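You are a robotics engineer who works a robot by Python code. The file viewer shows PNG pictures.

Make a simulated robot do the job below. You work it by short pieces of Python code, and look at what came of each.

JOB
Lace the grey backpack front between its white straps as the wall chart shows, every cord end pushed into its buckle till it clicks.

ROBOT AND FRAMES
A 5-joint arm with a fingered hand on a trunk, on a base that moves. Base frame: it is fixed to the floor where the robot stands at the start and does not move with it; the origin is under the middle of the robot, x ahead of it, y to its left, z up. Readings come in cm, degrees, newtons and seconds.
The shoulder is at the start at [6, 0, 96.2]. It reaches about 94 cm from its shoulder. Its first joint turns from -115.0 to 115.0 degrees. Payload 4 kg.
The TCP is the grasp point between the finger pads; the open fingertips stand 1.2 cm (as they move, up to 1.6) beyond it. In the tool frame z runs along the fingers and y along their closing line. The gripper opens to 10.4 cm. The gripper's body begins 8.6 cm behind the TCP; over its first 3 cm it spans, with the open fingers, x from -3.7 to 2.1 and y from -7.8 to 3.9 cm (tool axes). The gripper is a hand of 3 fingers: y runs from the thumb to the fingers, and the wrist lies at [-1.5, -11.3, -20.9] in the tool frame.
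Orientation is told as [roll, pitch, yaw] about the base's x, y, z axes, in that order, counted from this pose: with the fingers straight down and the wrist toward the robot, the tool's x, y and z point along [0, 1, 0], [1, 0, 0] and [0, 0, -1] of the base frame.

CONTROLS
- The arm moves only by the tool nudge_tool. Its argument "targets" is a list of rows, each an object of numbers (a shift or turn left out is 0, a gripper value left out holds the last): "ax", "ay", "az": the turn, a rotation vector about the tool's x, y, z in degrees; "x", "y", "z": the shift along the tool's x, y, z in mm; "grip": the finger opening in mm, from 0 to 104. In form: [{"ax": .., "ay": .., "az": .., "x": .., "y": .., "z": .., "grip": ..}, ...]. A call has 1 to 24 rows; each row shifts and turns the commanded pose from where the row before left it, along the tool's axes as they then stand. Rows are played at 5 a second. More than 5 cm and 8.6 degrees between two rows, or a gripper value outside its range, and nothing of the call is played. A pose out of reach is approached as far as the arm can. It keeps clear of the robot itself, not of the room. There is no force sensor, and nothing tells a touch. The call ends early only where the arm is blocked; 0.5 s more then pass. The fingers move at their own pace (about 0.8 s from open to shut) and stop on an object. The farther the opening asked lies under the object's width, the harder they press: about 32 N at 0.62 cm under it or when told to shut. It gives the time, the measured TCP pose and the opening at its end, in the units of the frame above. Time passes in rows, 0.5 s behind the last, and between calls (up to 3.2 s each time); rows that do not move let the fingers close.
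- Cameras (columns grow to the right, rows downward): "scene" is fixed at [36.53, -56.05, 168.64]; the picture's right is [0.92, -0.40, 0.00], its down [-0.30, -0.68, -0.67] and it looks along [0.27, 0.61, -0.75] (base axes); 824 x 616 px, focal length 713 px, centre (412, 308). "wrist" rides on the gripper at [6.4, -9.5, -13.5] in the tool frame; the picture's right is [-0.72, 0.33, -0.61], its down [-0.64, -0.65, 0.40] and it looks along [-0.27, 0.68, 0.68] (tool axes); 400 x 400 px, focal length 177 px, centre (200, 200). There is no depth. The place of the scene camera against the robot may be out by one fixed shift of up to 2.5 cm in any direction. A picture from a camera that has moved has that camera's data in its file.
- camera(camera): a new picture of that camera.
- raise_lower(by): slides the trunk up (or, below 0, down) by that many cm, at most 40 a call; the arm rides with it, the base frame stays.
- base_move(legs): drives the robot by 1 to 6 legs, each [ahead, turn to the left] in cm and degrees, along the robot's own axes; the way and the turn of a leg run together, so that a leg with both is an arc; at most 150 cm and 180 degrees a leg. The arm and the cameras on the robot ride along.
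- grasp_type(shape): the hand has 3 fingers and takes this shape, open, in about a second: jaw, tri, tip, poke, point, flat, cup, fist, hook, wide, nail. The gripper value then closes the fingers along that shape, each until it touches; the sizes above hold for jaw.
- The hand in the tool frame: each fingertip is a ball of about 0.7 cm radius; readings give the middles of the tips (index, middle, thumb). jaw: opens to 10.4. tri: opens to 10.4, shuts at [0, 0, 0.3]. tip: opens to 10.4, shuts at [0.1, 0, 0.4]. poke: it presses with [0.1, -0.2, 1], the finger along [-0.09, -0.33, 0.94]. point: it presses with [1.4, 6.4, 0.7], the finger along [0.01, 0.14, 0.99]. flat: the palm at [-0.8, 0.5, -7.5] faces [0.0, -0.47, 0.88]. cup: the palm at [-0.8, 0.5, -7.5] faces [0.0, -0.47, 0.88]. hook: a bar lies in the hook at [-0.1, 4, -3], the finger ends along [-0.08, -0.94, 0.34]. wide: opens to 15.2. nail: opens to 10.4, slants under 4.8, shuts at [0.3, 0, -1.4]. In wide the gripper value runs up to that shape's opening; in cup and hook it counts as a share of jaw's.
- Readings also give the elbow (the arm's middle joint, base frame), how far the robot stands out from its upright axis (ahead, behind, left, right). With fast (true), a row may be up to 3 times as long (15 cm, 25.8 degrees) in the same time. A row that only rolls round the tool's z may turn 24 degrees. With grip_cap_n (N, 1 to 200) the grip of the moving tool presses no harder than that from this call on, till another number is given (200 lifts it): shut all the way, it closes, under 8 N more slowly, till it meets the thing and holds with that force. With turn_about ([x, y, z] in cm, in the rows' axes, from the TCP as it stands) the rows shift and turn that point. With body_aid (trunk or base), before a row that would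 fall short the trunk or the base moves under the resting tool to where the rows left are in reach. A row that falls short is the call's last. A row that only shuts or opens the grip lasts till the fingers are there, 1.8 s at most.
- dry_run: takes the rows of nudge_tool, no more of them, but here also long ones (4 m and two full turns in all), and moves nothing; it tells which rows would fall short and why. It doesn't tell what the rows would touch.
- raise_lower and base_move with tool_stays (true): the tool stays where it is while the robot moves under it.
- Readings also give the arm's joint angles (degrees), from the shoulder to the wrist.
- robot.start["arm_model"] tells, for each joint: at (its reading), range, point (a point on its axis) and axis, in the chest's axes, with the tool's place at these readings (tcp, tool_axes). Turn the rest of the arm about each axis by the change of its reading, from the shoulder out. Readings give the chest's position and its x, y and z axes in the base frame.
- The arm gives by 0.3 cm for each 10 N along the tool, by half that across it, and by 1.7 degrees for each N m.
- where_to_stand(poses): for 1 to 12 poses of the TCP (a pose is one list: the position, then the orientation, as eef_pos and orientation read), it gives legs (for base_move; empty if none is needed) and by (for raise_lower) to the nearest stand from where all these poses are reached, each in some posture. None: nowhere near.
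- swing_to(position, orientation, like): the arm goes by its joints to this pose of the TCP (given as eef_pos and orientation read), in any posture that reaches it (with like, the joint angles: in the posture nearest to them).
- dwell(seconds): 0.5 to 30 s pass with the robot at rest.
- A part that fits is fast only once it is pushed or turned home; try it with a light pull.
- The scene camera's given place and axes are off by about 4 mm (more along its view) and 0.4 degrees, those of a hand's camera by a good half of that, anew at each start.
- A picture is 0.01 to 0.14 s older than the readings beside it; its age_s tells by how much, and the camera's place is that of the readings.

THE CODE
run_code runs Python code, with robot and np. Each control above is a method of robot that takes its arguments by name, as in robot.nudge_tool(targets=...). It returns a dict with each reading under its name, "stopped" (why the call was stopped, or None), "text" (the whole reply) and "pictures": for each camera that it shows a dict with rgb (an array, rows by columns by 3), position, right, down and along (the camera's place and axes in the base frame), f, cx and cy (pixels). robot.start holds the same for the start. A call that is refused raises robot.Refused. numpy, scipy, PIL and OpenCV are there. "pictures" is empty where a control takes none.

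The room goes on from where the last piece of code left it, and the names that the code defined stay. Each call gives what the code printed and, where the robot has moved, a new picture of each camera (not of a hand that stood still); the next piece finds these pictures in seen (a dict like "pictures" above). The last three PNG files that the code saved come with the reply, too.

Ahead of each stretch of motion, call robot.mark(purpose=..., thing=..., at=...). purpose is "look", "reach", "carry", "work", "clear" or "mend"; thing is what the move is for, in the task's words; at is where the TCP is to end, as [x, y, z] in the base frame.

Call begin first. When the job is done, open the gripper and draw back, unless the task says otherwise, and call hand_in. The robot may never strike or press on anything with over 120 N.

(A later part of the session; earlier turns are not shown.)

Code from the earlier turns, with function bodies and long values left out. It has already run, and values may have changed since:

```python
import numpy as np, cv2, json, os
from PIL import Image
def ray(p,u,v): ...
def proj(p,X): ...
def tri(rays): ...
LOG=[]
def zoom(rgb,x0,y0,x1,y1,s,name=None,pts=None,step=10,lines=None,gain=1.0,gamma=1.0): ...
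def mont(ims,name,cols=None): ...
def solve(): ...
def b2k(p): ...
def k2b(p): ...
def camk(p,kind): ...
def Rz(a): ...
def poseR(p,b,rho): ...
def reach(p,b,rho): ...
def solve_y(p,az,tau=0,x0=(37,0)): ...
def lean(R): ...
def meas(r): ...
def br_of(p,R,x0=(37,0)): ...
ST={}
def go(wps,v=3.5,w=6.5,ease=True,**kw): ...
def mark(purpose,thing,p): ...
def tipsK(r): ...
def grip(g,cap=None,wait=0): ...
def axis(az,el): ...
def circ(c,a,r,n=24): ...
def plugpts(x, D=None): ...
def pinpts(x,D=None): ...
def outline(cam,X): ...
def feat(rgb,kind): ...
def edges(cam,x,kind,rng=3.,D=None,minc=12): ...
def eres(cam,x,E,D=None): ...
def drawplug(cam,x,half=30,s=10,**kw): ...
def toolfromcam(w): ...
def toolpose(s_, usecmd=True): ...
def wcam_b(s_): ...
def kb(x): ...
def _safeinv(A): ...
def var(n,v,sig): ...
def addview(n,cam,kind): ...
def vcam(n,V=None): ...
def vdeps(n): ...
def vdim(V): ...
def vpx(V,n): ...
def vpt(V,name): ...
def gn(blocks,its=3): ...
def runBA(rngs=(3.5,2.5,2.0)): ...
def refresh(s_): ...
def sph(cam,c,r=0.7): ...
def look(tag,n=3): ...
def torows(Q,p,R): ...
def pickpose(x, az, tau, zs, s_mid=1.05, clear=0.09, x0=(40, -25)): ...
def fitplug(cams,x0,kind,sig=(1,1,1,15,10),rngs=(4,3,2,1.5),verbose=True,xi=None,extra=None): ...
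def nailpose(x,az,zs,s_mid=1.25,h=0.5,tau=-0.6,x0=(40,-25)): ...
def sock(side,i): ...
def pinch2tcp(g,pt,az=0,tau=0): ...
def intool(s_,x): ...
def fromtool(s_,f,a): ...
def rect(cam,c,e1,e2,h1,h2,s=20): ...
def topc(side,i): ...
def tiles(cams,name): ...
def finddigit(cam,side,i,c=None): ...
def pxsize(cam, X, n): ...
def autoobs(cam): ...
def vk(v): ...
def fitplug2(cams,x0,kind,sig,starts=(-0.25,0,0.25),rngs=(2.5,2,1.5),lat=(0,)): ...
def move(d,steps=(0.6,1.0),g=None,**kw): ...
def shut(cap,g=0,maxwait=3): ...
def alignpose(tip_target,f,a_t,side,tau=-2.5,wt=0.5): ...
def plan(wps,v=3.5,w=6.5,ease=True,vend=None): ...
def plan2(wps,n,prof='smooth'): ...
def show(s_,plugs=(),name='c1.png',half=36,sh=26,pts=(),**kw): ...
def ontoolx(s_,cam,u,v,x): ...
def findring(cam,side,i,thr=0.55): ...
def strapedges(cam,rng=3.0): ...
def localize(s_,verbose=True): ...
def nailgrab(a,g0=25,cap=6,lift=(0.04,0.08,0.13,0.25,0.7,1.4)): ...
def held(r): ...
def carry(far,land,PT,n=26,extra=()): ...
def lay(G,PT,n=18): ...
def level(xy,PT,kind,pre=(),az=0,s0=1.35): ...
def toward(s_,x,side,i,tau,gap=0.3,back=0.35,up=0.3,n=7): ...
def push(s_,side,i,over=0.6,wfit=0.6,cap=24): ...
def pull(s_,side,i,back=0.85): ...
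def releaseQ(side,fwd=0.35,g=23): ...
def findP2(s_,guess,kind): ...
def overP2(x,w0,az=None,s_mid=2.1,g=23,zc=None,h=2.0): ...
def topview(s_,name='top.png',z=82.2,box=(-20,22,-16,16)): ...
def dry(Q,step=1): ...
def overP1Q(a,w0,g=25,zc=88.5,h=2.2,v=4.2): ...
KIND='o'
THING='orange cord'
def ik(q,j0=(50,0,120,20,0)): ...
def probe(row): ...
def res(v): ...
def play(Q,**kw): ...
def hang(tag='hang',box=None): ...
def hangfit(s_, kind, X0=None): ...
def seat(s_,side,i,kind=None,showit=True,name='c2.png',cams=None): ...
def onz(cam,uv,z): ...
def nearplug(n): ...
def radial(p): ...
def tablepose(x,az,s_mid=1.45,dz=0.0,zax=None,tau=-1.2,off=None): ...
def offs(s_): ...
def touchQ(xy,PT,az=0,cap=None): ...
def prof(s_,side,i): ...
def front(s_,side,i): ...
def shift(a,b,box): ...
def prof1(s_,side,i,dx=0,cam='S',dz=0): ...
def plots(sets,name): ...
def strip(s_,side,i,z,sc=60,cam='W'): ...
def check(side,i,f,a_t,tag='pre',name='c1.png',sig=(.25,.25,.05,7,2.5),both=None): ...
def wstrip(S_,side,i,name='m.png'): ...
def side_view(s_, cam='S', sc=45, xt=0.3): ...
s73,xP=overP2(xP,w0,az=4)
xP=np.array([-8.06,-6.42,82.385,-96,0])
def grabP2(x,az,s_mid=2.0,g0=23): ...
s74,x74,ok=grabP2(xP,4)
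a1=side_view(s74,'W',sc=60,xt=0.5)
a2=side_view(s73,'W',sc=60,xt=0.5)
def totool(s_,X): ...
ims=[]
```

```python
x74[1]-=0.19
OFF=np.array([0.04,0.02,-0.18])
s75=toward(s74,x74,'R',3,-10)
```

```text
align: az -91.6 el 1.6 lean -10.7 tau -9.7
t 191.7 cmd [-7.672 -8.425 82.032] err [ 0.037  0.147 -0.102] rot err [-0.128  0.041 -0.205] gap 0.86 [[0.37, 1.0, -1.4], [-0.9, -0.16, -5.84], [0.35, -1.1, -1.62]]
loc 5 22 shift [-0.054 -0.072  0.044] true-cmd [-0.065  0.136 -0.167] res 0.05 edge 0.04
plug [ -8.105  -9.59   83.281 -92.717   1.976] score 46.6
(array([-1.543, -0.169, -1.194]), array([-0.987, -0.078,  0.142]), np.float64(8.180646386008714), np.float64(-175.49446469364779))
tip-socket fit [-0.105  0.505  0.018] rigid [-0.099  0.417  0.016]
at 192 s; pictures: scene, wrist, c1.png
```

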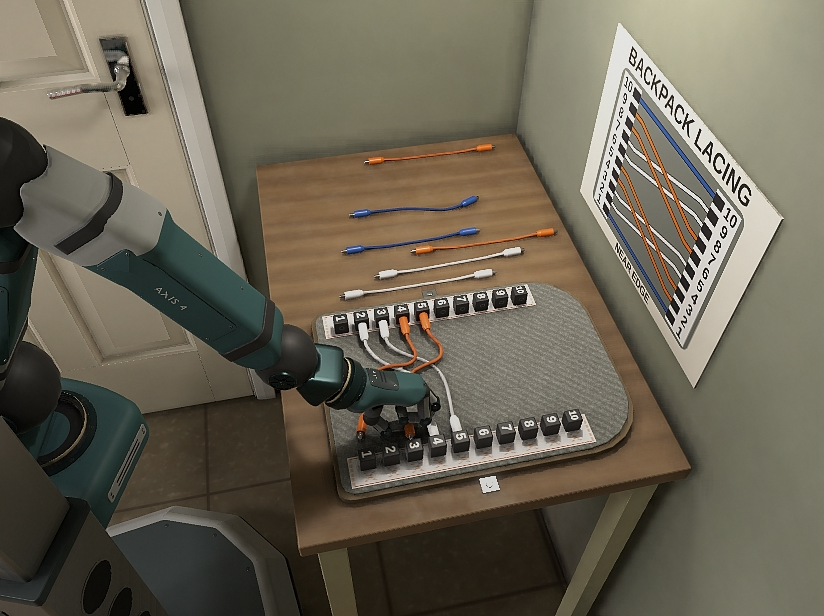

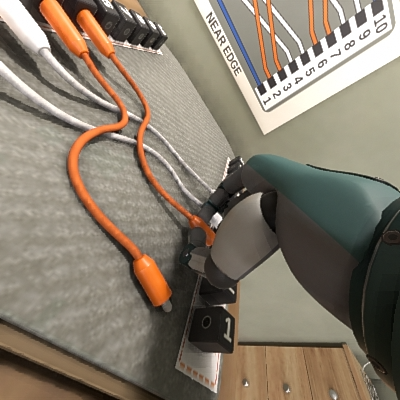

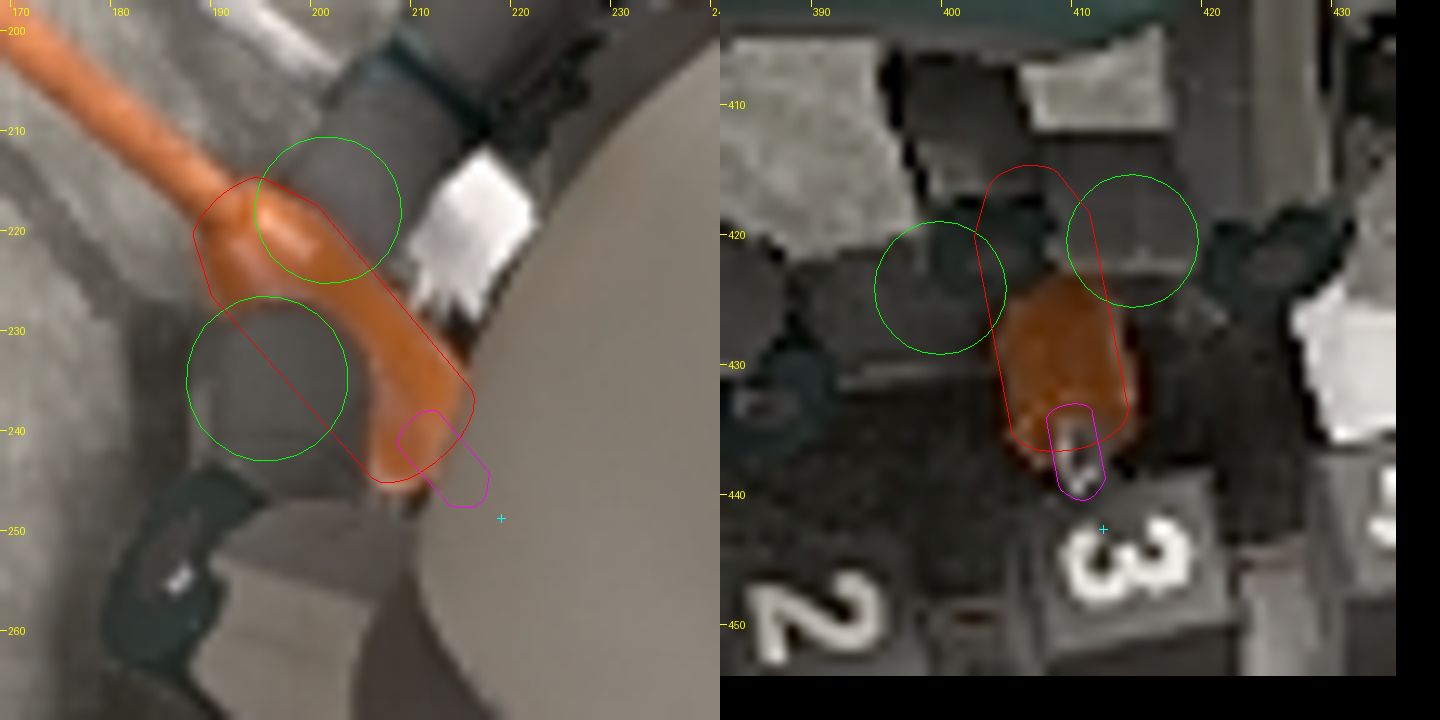

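```python
e=np.array([-0.10,0.42,0.02]); s75['e']=(e,e); s75['x'][1]-=0.08
s76=push(s75,'R',3,over=0.55)
Image.fromarray(np.vstack([np.hstack([strip(s_,'R',i,83.29),strip(s_,'R',i,83.29,cam='S')]) for s_,i in ((s76,3),(LOG[56],5),(LOG[40],4))])).save('m.png')
```

```text
t 193.6 cmd [ -7.572 -10.295  82.012] err [-0.04   0.401  0.108] rot err [-0.254  0.032 -0.275] gap 0.8 [[0.37, 1.0, -1.4], [-0.9, -0.16, -5.84], [0.52, -1.05, -1.61]]
loc 4 23 shift [-0.036  0.037 -0.108] true-cmd [-0.06   0.413 -0.038] res 0.04 edge 0.0
plug [ -8.142 -10.875  83.283 -94.973  -0.487] score 53.9
PUSH proud 0.12 force 18.5 face-socket [-0.099  0.119 -0.011]
at 194 s; pictures: scene, wrist, c2.png, m.png
```

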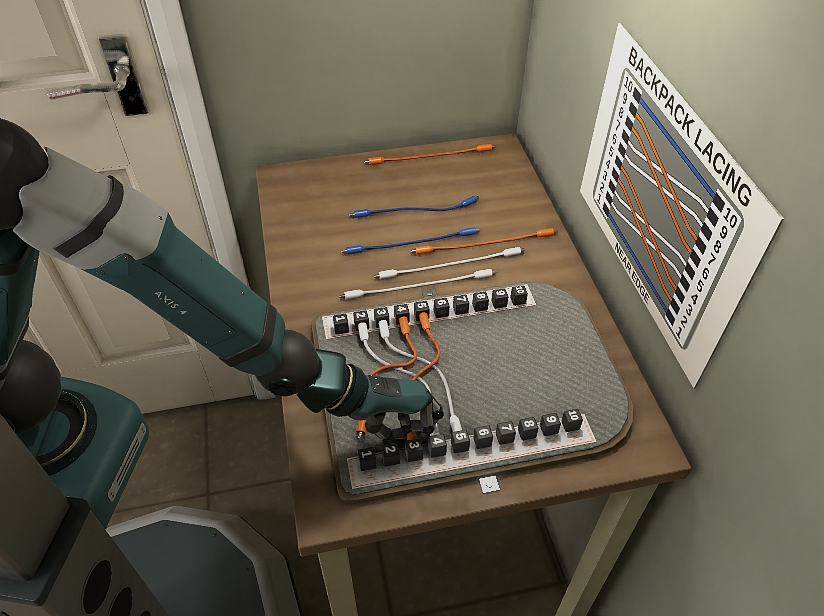

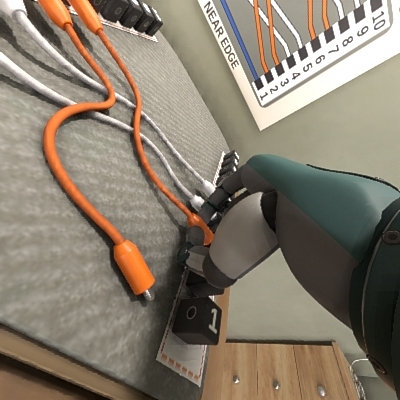

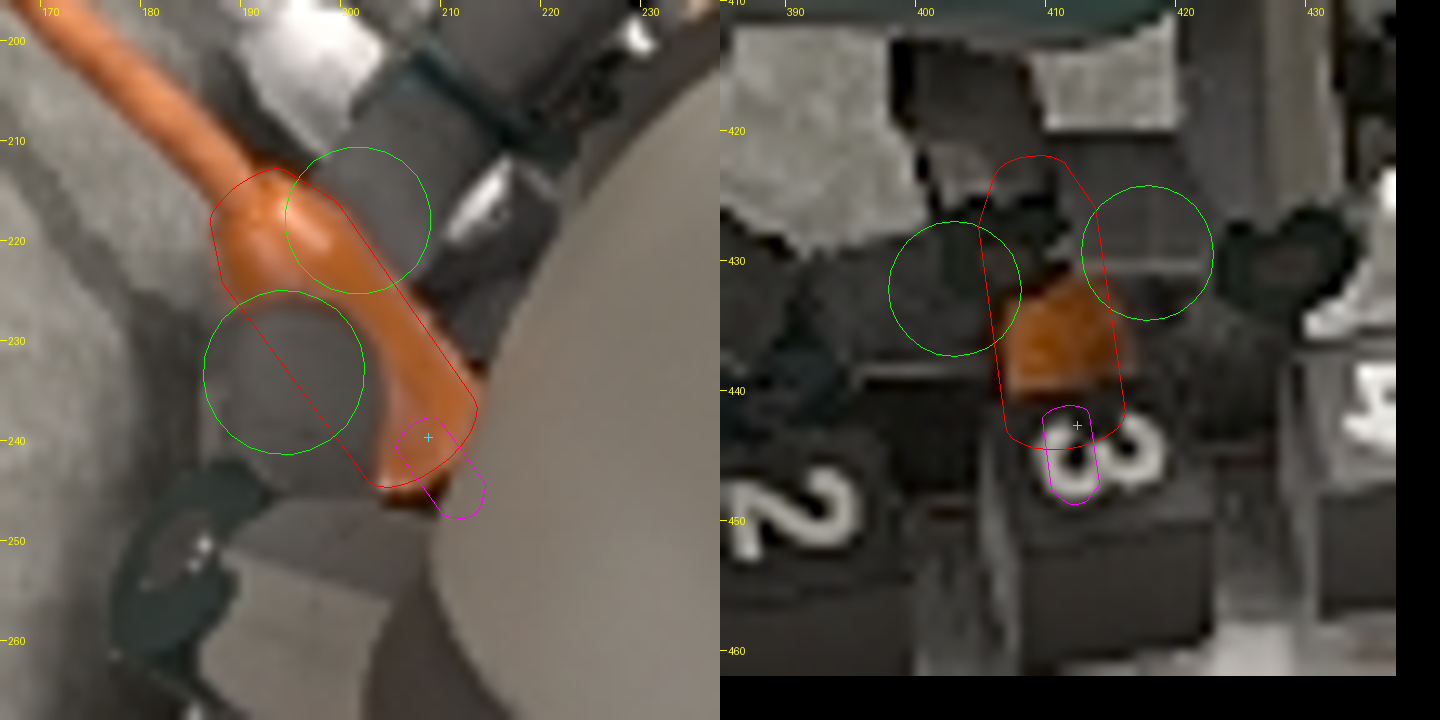

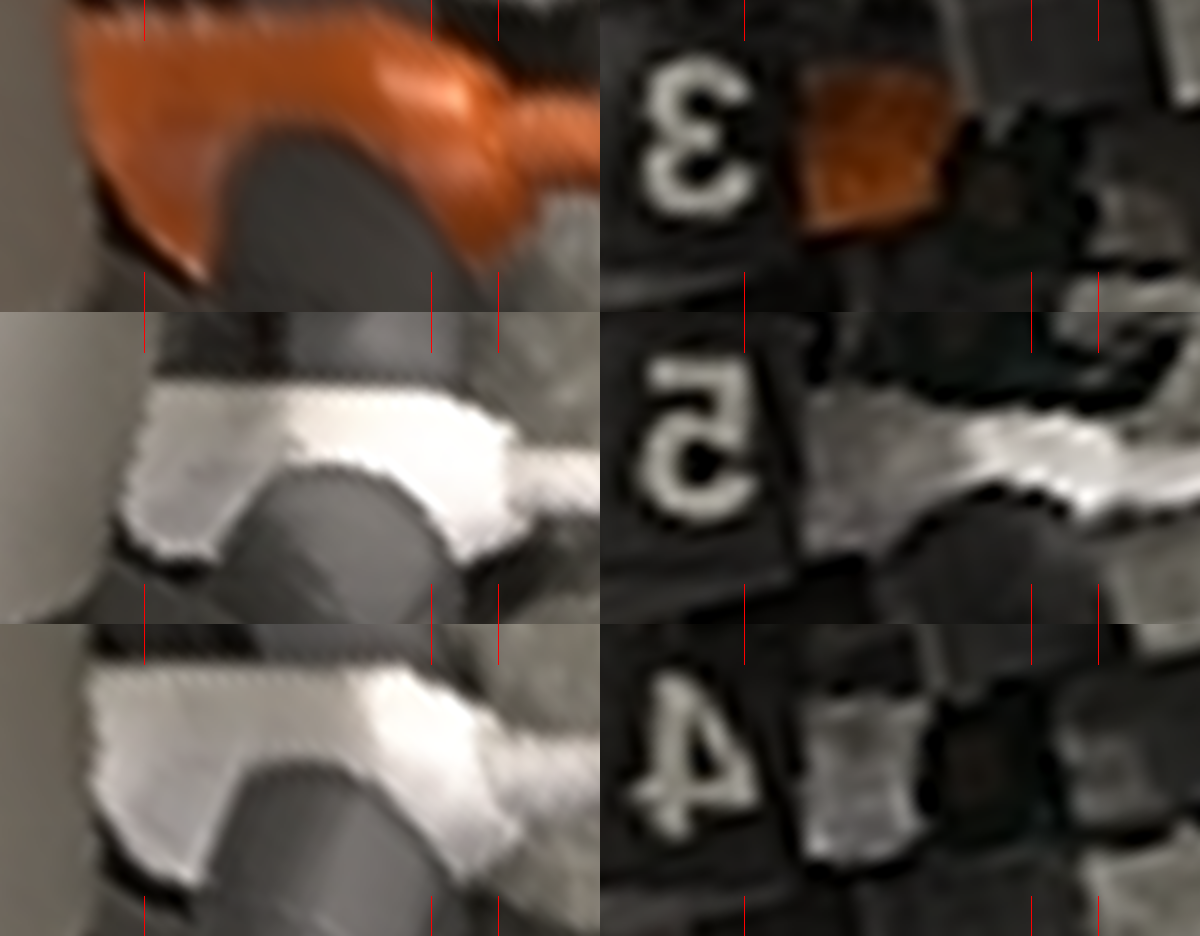

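```python
def release(side,g=23,dx=0.0,back=0.12):
    sg=1 if side=='L' else -1; p=ST['p'].copy(); b,rho=ST['b'],ST['rho']
    q=p+[dx,-sg*back,0]
    mark('clear',THING+' end',q+[0,-sg*0.5,2.5])
    play([[*(p+[0,-sg*back*0.5,0]),b,rho,g],[*q,b,rho,g],[*q,b,rho,g]])
    return [[q[0],q[1]-sg*0.35,q[2]+2.0,b,rho,g]]
xP=fitplug2([s76['W']],[-14.5,-7.1,82.385,-108,0],'o',(.6,.6,0.02,12,0.5),lat=(-.4,-.2,0,.2,.4),starts=(-.5,-.25,0,.25,.5),rngs=(3,2,1.5))
for az in (-4,0,4): tablepose(xP,az,2.0,zax=82.385)
print(lean(poseR([-11,-9,82],*solve_y([-11,-9,82],0,-10))))
w0=release('R',g=21,dx=-0.2)
s77,xP=overP2(xP,w0,az=0,s_mid=2.0,g=24,zc=84.6)
```

```text
plug [ -14.582   -7.457   82.385 -109.66    -0.019] score 104.4
pose [-13.894  -5.939  81.025] b,rho 38.4 -5.9 lean -3.7 reach 31.0 misalign -15.7
pose [-13.87   -6.005  81.044] b,rho 38.7 -10.5 lean -6.6 reach 31.0 misalign -19.7
pose [-13.837  -6.07   81.067] b,rho 39.2 -15.2 lean -9.5 reach 30.9 misalign -23.7
-10.36245980958949
t 194.6 cmd [ -7.772 -10.175  82.012] err [-0.025  0.03  -0.052] rot err [-0.288 -0.217  0.026] gap 2.32 [[0.23, 1.77, -1.48], [-0.93, -0.31, -5.18], [0.32, -1.93, -1.5]]
pose [-13.87   -6.005  81.044] b,rho 38.7 -10.5 lean -6.6 reach 31.0 misalign -19.7
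t 196.0 cmd [-13.87   -6.005  83.044] err [ 0.2   -0.088 -0.154] rot err [-0.204 -0.029 -0.026] gap 2.5 [[0.23, 1.98, -1.41], [-0.88, -0.37, -4.72], [0.11, -1.94, -1.53]]
loc 5 39 shift [ 0.043 -0.019 -0.115] true-cmd [ 0.13  -0.04  -0.198] res 0.05 edge -0.01
plug [ -14.57    -7.43    82.389 -109.964   -0.099] score 46.2
at 196 s; pictures: scene, wrist, c1.png
```

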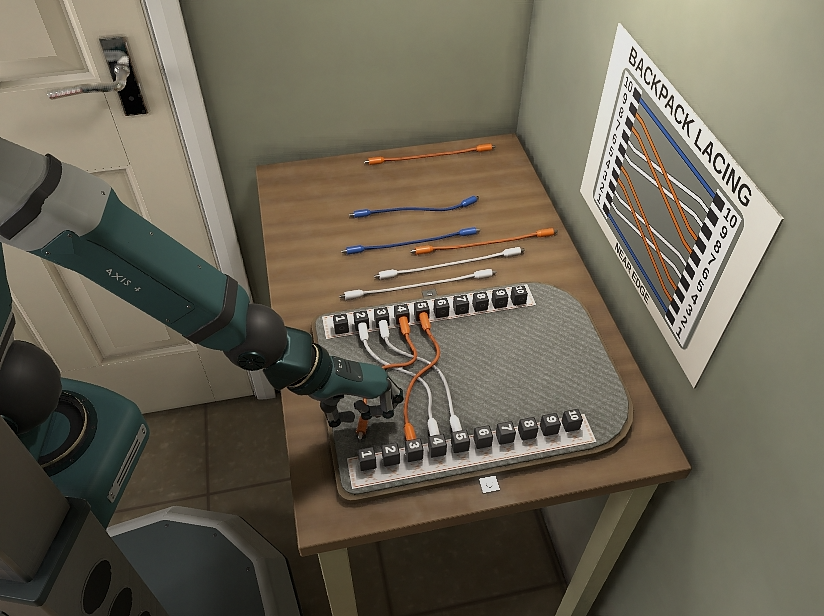

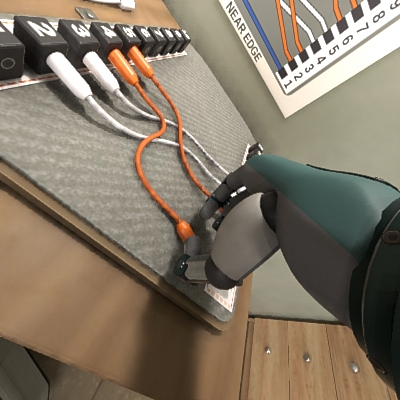

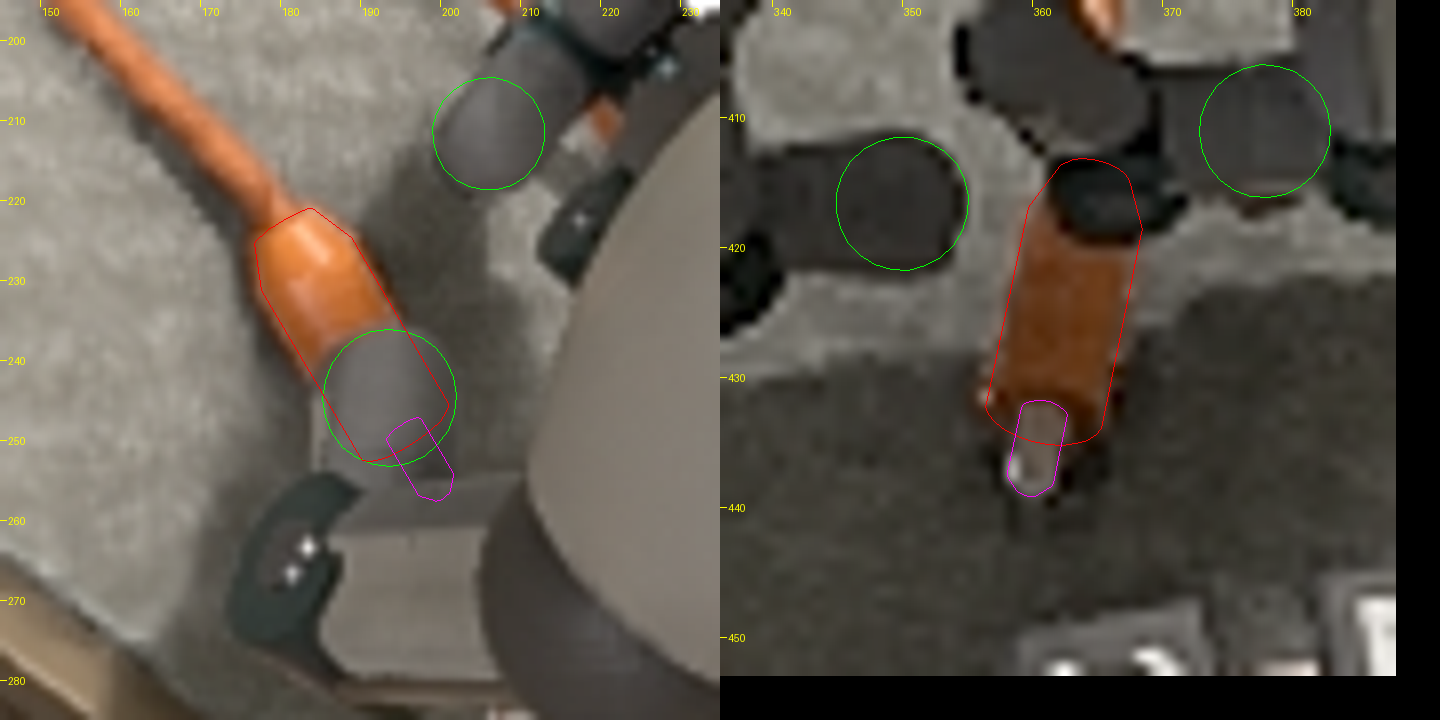

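```python
OFF=np.array([0.1,-0.02,-0.19])
s78,x78,ok=grabP2(xP,1,s_mid=1.8,g0=24)
Image.fromarray(np.vstack([strip(s77,'R',i,83.29,cam='S',sc=45) for i in (3,4,5)])).save('m.png')
```

```text
pose [-13.969  -6.15   81.061] b,rho 38.8 -11.9 lean -7.4 reach 30.9 misalign -21.0
t 198.5 cmd [-13.849  -6.15   81.061] err [ 0.196  0.07  -0.081] rot err [0.035 0.236 0.273] gap 0.97 [[0.4, 0.96, -1.36], [-0.81, -0.31, -5.18], [0.29, -1.24, -1.54]]
t 199.5 cmd [-13.849  -6.15   81.181] err [ 0.253  0.091 -0.081] rot err [0.134 0.236 0.26 ] gap 0.67 [[1.02, 0.73, -1.37], [-0.73, -0.2, -5.96], [0.11, -1.16, -1.68]]
tips apart 2.12
loc 3 34 shift [-0.047 -0.015 -0.122] true-cmd [ 0.052  0.024 -0.191] res 0.07 edge 0.05
tips [-13.111  -4.929  82.233] [-14.994  -5.824  82.619]
plug [-13.524  -7.145  82.404 -73.618   0.174] score 40.4
(array([-1.194,  0.283, -1.268]), array([-0.956,  0.266,  0.124]), np.float64(7.144529598932106), np.float64(164.45268708874343))
at 199 s; pictures: scene, wrist, c2.png, m.png
```

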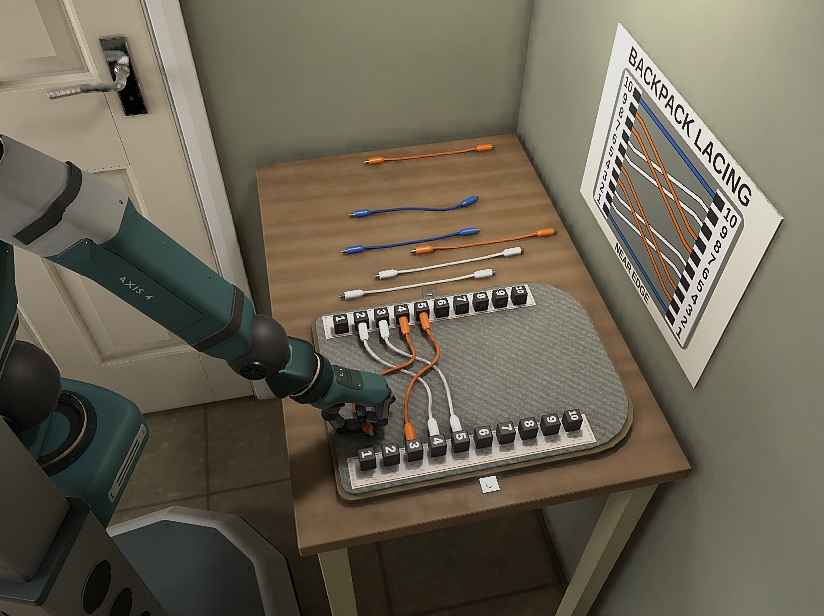

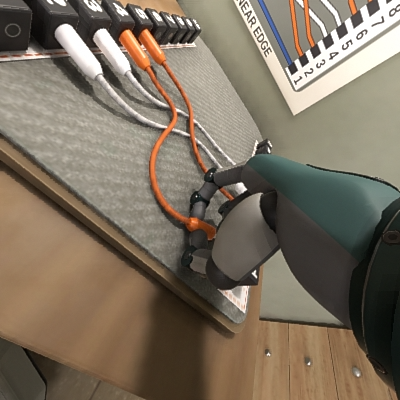

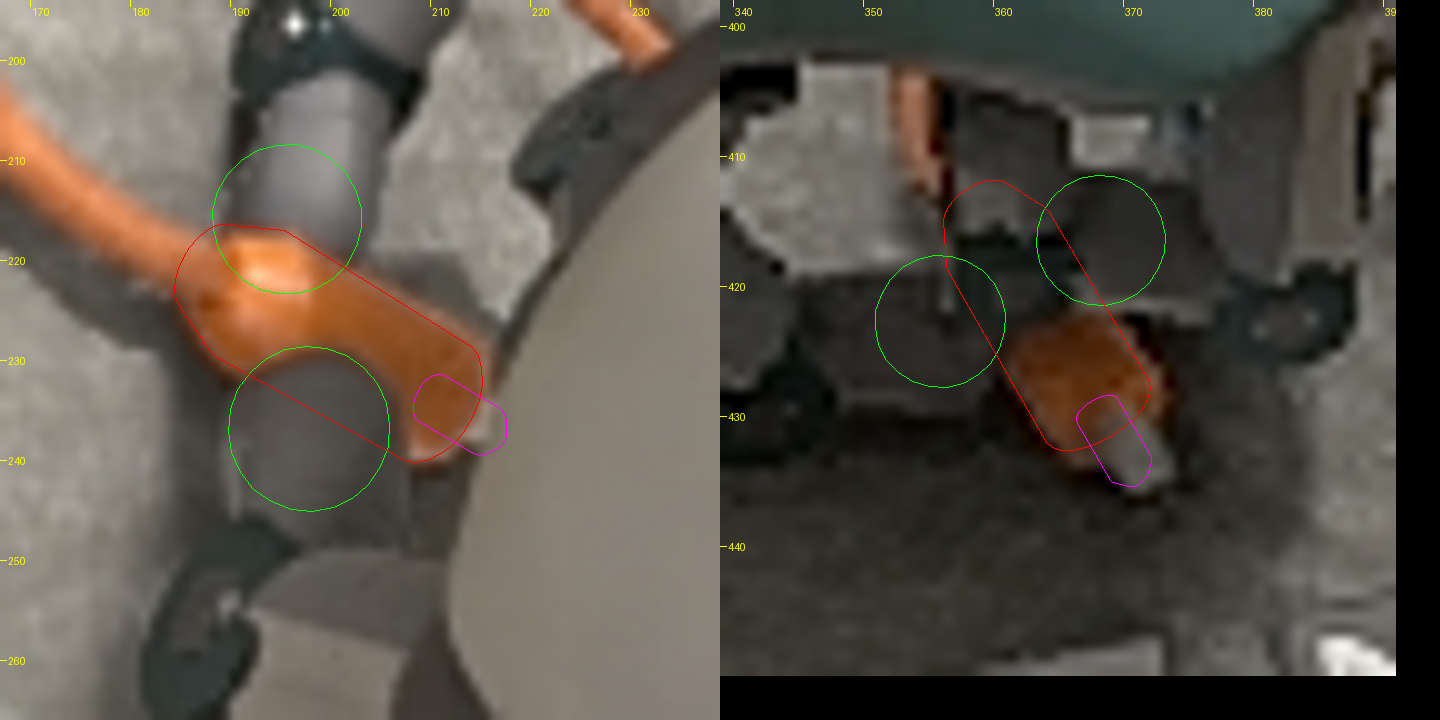

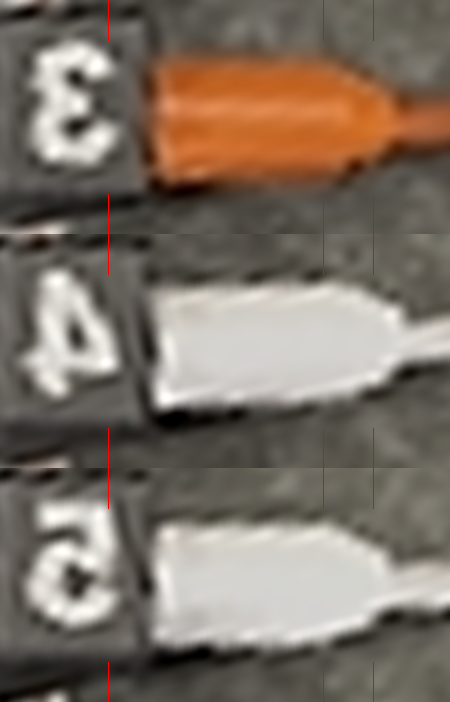

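```python
mark('mend',THING+' end',ST['p']+[0,-0.3,0])
r=move([0.05,-0.15,0.05],steps=(0,0.5,1.0),g=22)
s79=look('reopen',3); localize(s79)
xP=fitplug2([s79['W'],s79['S']],[-13.8,-7.3,82.385,-85,0],'o',(.5,.4,0.03,15,0.5),lat=(-.4,-.2,0,.2,.4)); show(s79,[xP])
```

```text
t 201.0 cmd [-13.799  -6.3    81.231] err [ 0.261  0.049 -0.191] rot err [0.135 0.273 0.26 ] gap 2.44 [[0.16, 1.91, -1.42], [-0.88, -0.41, -4.83], [0.23, -1.89, -1.45]]
loc 3 36 shift [-0.077 -0.067 -0.053] true-cmd [ 0.102 -0.    -0.207] res 0.06 edge 0.09
plug [-13.448  -7.248  82.382 -68.825   0.003] score 43.7
at 201 s; pictures: scene, wrist, c1.png
```

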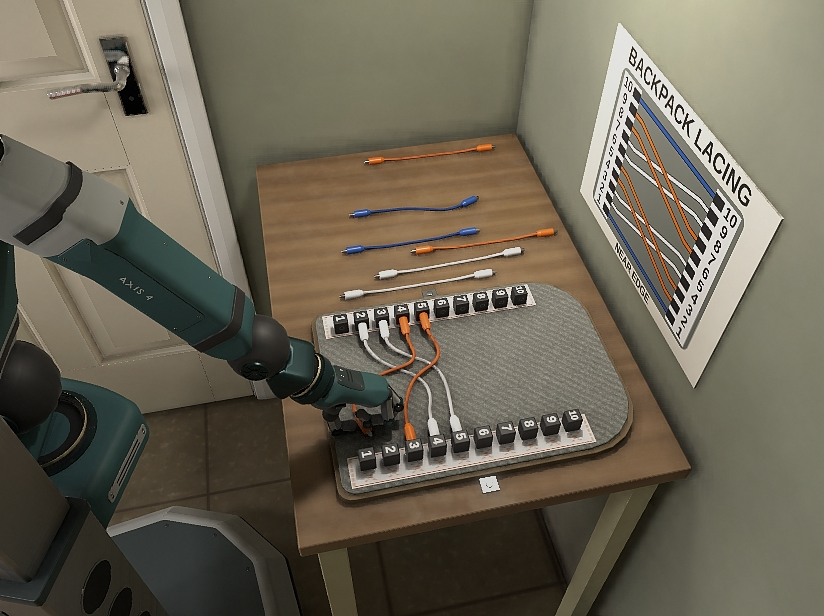

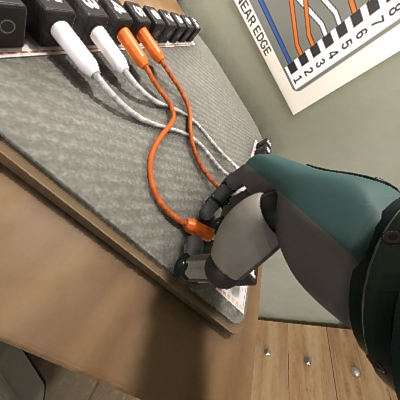

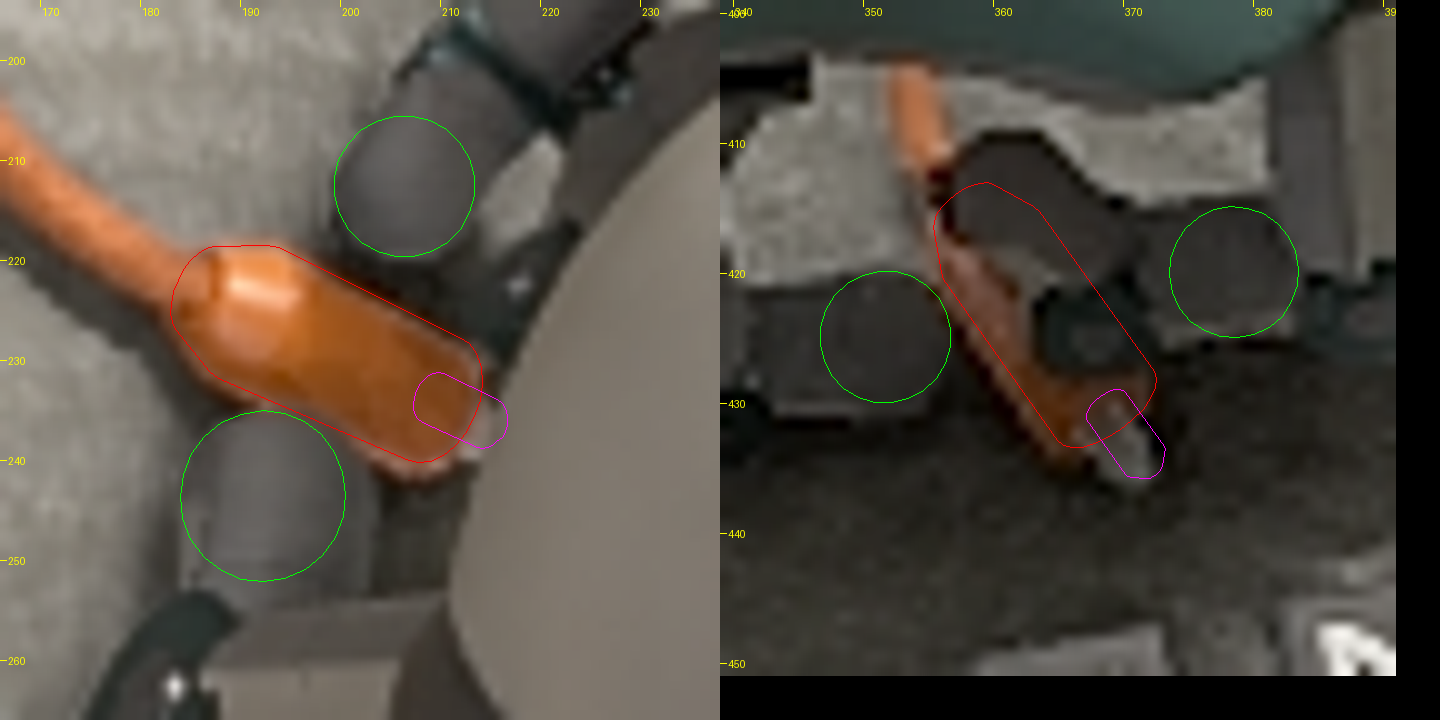

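```python
xP=np.array([-13.55,-7.35,82.385,-73,0])
a=tablepose(xP,6,1.55,zax=82.385); a[0]+=0.05; print(ST['p'])
q0=np.r_[ST['p'],ST['b'],ST['rho']]
r=play([np.r_[q0+(a-q0)*0.6,22],np.r_[a,22]]+[np.r_[a,0]]*4,grip_cap_n=6)
r=move([0,0.0,0.12],steps=(0,0,0.5,1.0),grip_cap_n=18); ok=held(r)
s80=look('grabP2',4); localize(s80); T=s80['T']; g=(T[0]+T[2])/2; print('tips',T[0],T[2])
x80=fitplug2([s80['W'],s80['S']],[*(g+[0.1,0,0]+1.55*axis(-84,0))[:2],82.39,-84,0],KIND,(.25,.25,0.04,6,1.5),lat=(-.2,0,.2)); print(intool(s80,x80)); show(s80,[x80],name='c2.png')
```

```text
pose [-13.97   -6.363  81.093] b,rho 39.6 -17.9 lean -11.3 reach 30.7 misalign 11.0
[-13.799  -6.3    81.231]
t 203.3 cmd [-13.92   -6.363  81.093] err [ 0.192  0.043 -0.073] rot err [0.012 0.027 0.059] gap 1.2 [[0.21, 1.27, -1.49], [-0.9, -0.24, -5.72], [0.27, -1.21, -1.6]]
t 204.6 cmd [-13.92   -6.363  81.213] err [ 0.186  0.073 -0.153] rot err [0.012 0.027 0.059] gap 0.97 [[0.3, 1.24, -1.37], [-0.91, -0.16, -5.86], [0.31, -1.07, -1.75]]
tips apart 2.34
loc 2 35 shift [ 0.005 -0.015 -0.11 ] true-cmd [ 0.047  0.003 -0.192] res 0.05 edge 0.01
tips [-12.729  -5.668  82.332] [-15.042  -5.832  82.653]
plug [-13.657  -7.184  82.435 -77.169  -1.083] score 41.6
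(array([-1.105,  0.157, -1.216]), array([-0.969,  0.116,  0.217]), np.float64(12.53854287671333), np.float64(173.19289843088671))
at 205 s; pictures: scene, wrist, c2.png
```

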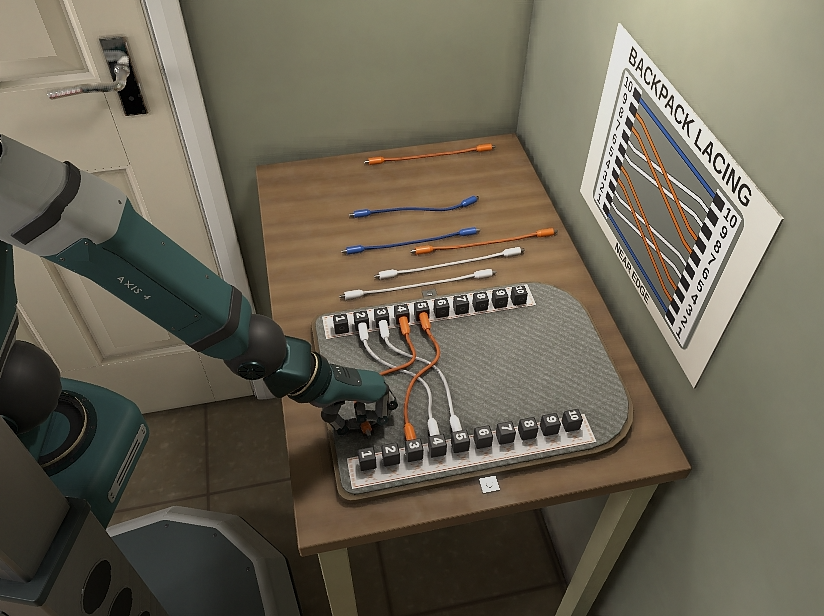

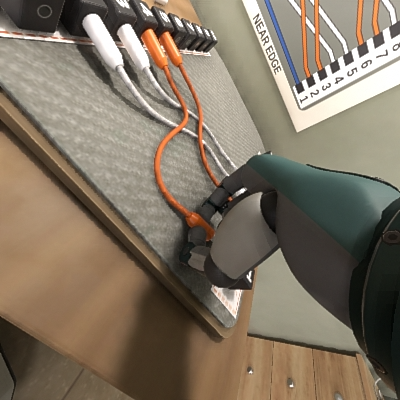

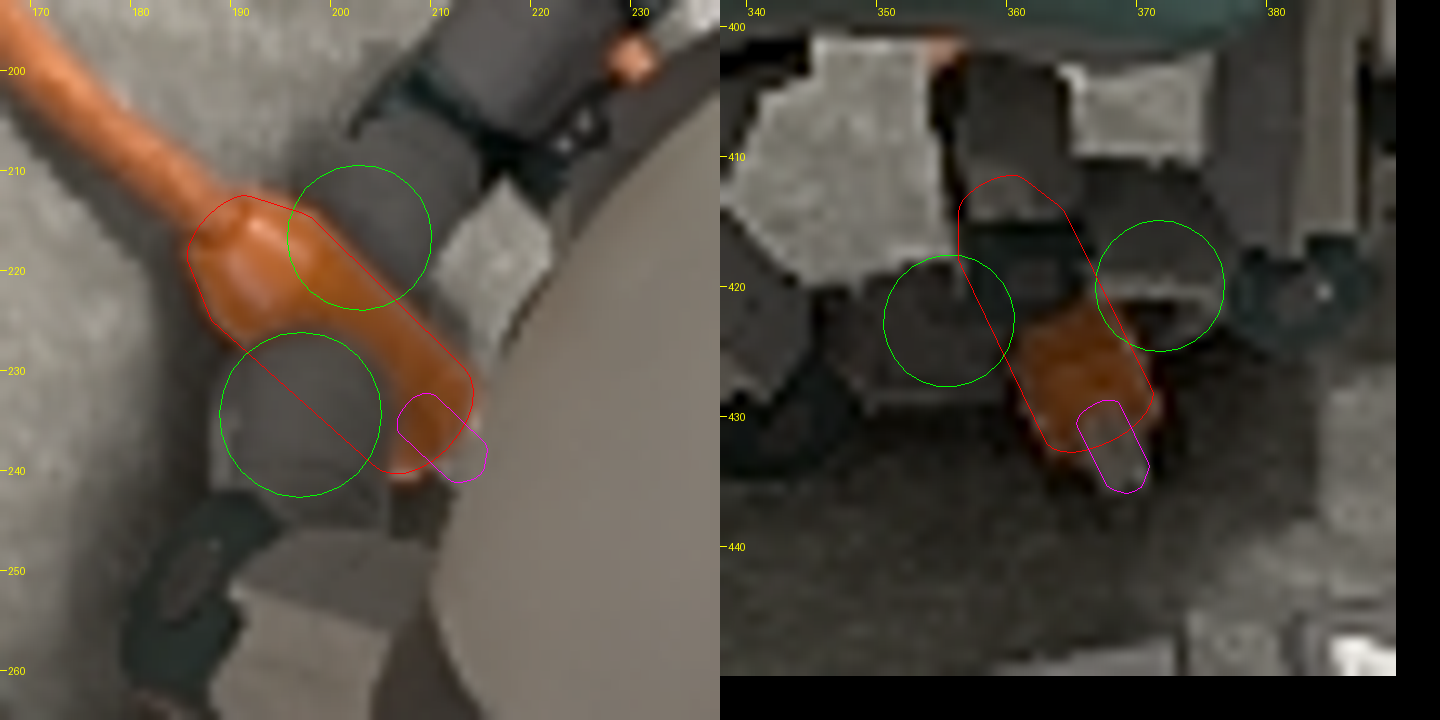

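```python
x80=np.array([-13.72,-7.3,82.41,-81,-0.5]); OFF=np.array([0.03,0.04,-0.18])
mark('carry',THING+' end, right buckle 2',sock('R',2)+[0,2.4,-1.3])
s81=toward(s80,x80,'R',2,-10)
```

```text
align: az -88.0 el -2.0 lean -9.2 tau -10.4
t 206.5 cmd [-11.132  -8.834  82.16 ] err [ 0.14   0.058 -0.01 ] rot err [-0.393  0.099  0.002] gap 0.98 [[0.24, 1.19, -1.56], [-0.91, -0.16, -5.86], [0.29, -1.21, -1.55]]
loc 1 21 shift [-0.053  0.004 -0.084] true-cmd [ 0.029  0.038 -0.105] res 0.12 edge 0.14
plug [-11.413  -9.677  83.404 -88.482  -1.551] score 45.8
(array([-1.099, -0.039, -1.217]), array([-0.98 ,  0.041,  0.197]), np.float64(11.341255079767445), np.float64(177.59664784671196))
tip-socket fit [-0.134  0.413  0.086] rigid [-0.004  0.297  0.073]
at 207 s; pictures: scene, wrist, c1.png
```

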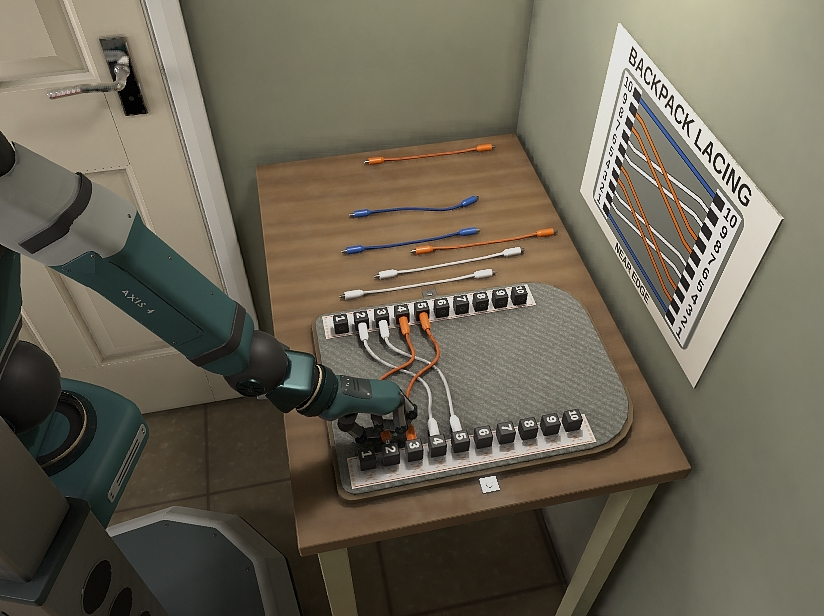

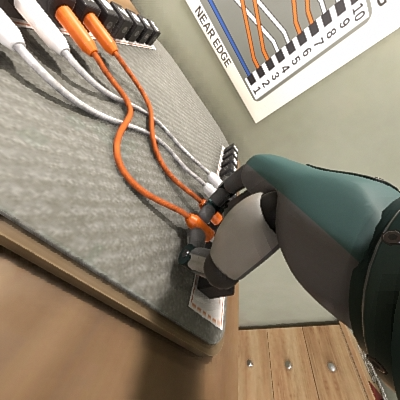

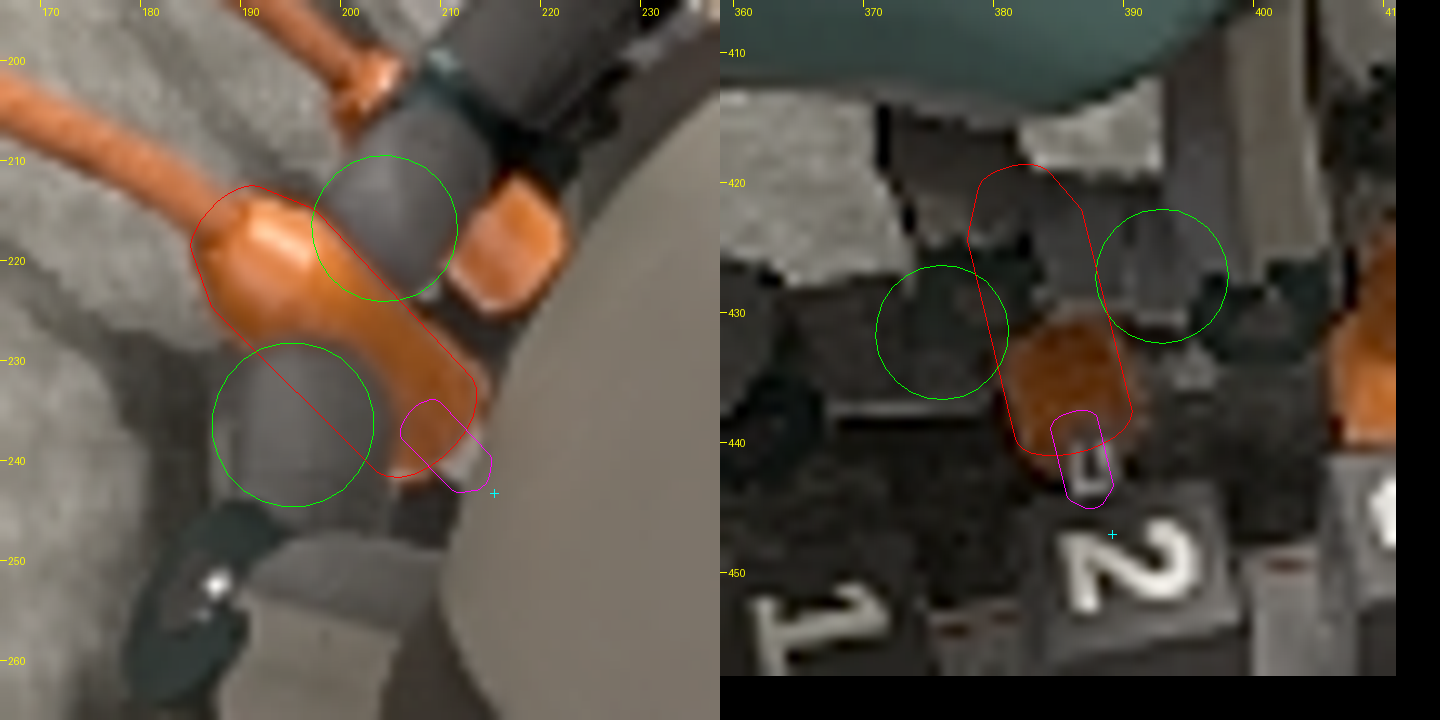

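```python
e=np.array([-0.12,0.30,0.05]); s81['e']=(e,e); s81['x'][1]-=0.11
s82=push(s81,'R',2,over=0.55)
Image.fromarray(np.vstack([np.hstack([strip(s_,'R',i,83.29),strip(s_,'R',i,83.29,cam='S')]) for s_,i in ((s82,2),(s76,3))])).save('m.png')
```

```text
t 208.3 cmd [-11.012 -10.584  82.11 ] err [0.05  0.519 0.11 ] rot err [-0.548  0.1   -0.255] gap 0.87 [[0.39, 1.08, -1.36], [-0.91, -0.16, -5.86], [0.42, -1.02, -1.59]]
loc 2 21 shift [-0.026 -0.046 -0.078] true-cmd [-0.001  0.44   0.002] res 0.06 edge 0.04
plug [-11.384 -10.812  83.393 -93.632  -3.036] score 43.5
PUSH proud 0.18 force 26.8 face-socket [-0.128  0.177  0.099]
at 208 s; pictures: scene, wrist, c2.png, m.png
```

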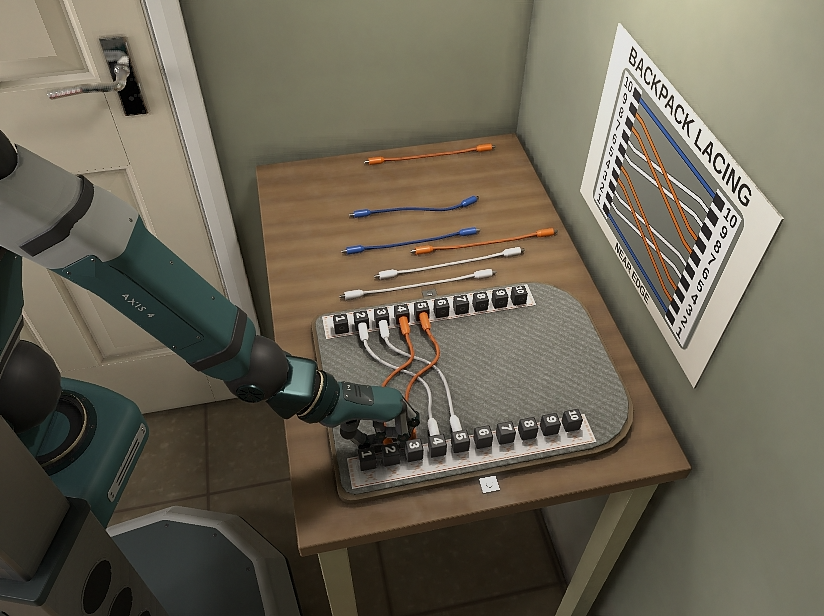

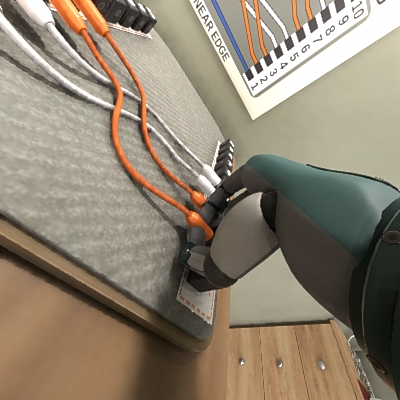

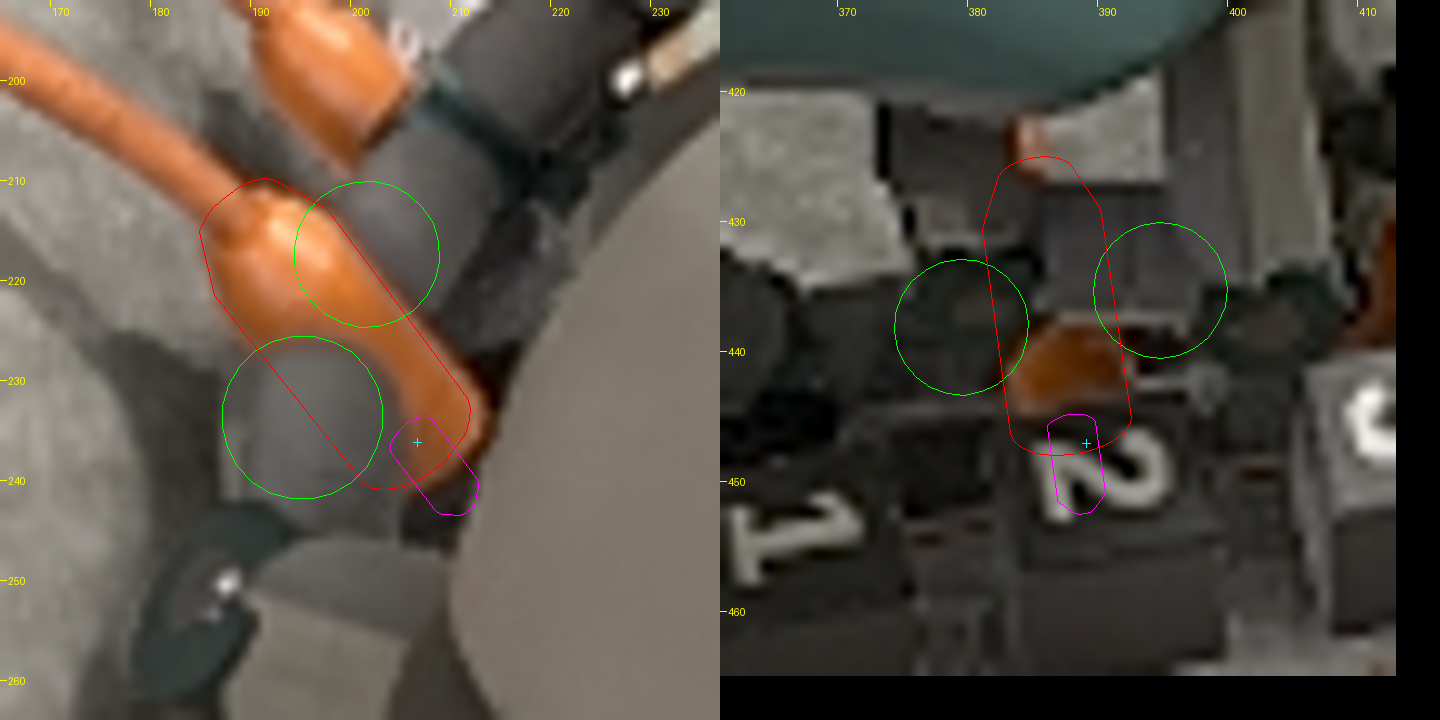

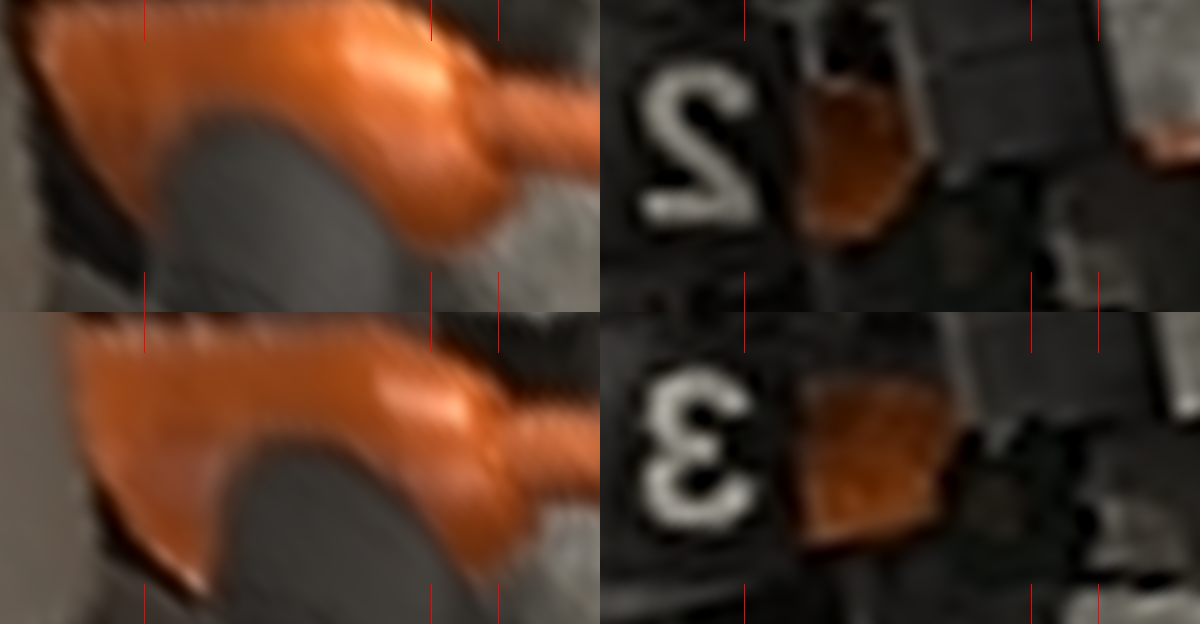

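```python
xB=nearplug('B1n'); xB=fitplug2([s82['S']],xB,'b',(.3,.3,.02,4,.5)); print(xB)
azB=radial(xB)+34; aB=tablepose(xB,azB,s_mid=1.6)
w0=release('R',g=22,dx=-0.2); w0[0][5]=25
KIND='b'; THING='blue cord'
mark('reach',THING+' end',aB)
r=play(overP1Q(aB,w0,zc=88.3))
s83=look('overB1',3)
xB=fitplug2([s83['W'],s83['S']],xB,'b',(.4,.4,0.03,6,0.5)); show(s83,[xB],half=45); topview(s83)
Image.fromarray(np.vstack([strip(s83,'R',i,83.29,cam='S',sc=45) for i in (2,3,4,5)])).save('m.png')
```

```text
plug [-10.826  30.492  80.763 180.691  -0.003] score 36.8
[-10.826  30.492  80.763 180.691  -0.003]
pose [-8.332 30.189 79.729] b,rho 48.2 -44.8 lean -31.7 reach 41.5 misalign 22.0
t 209.4 cmd [-11.212 -10.464  82.11 ] err [0.12  0.027 0.08 ] rot err [-0.395  0.046  0.005] gap 2.36 [[0.24, 1.88, -1.47], [-0.89, -0.32, -5.14], [0.19, -1.89, -1.47]]
t 212.8 cmd [-8.332 30.189 81.929] err [ 0.178  0.06  -0.129] rot err [0.012 0.081 0.019] gap 2.63 [[0.19, 2.01, -1.31], [-0.87, -0.41, -4.66], [0.14, -2.09, -1.53]]
plug [-10.88   30.565  80.753 180.541   0.051] score 57.4
at 213 s; pictures: scene, wrist, c1.png, top.png, m.png
```

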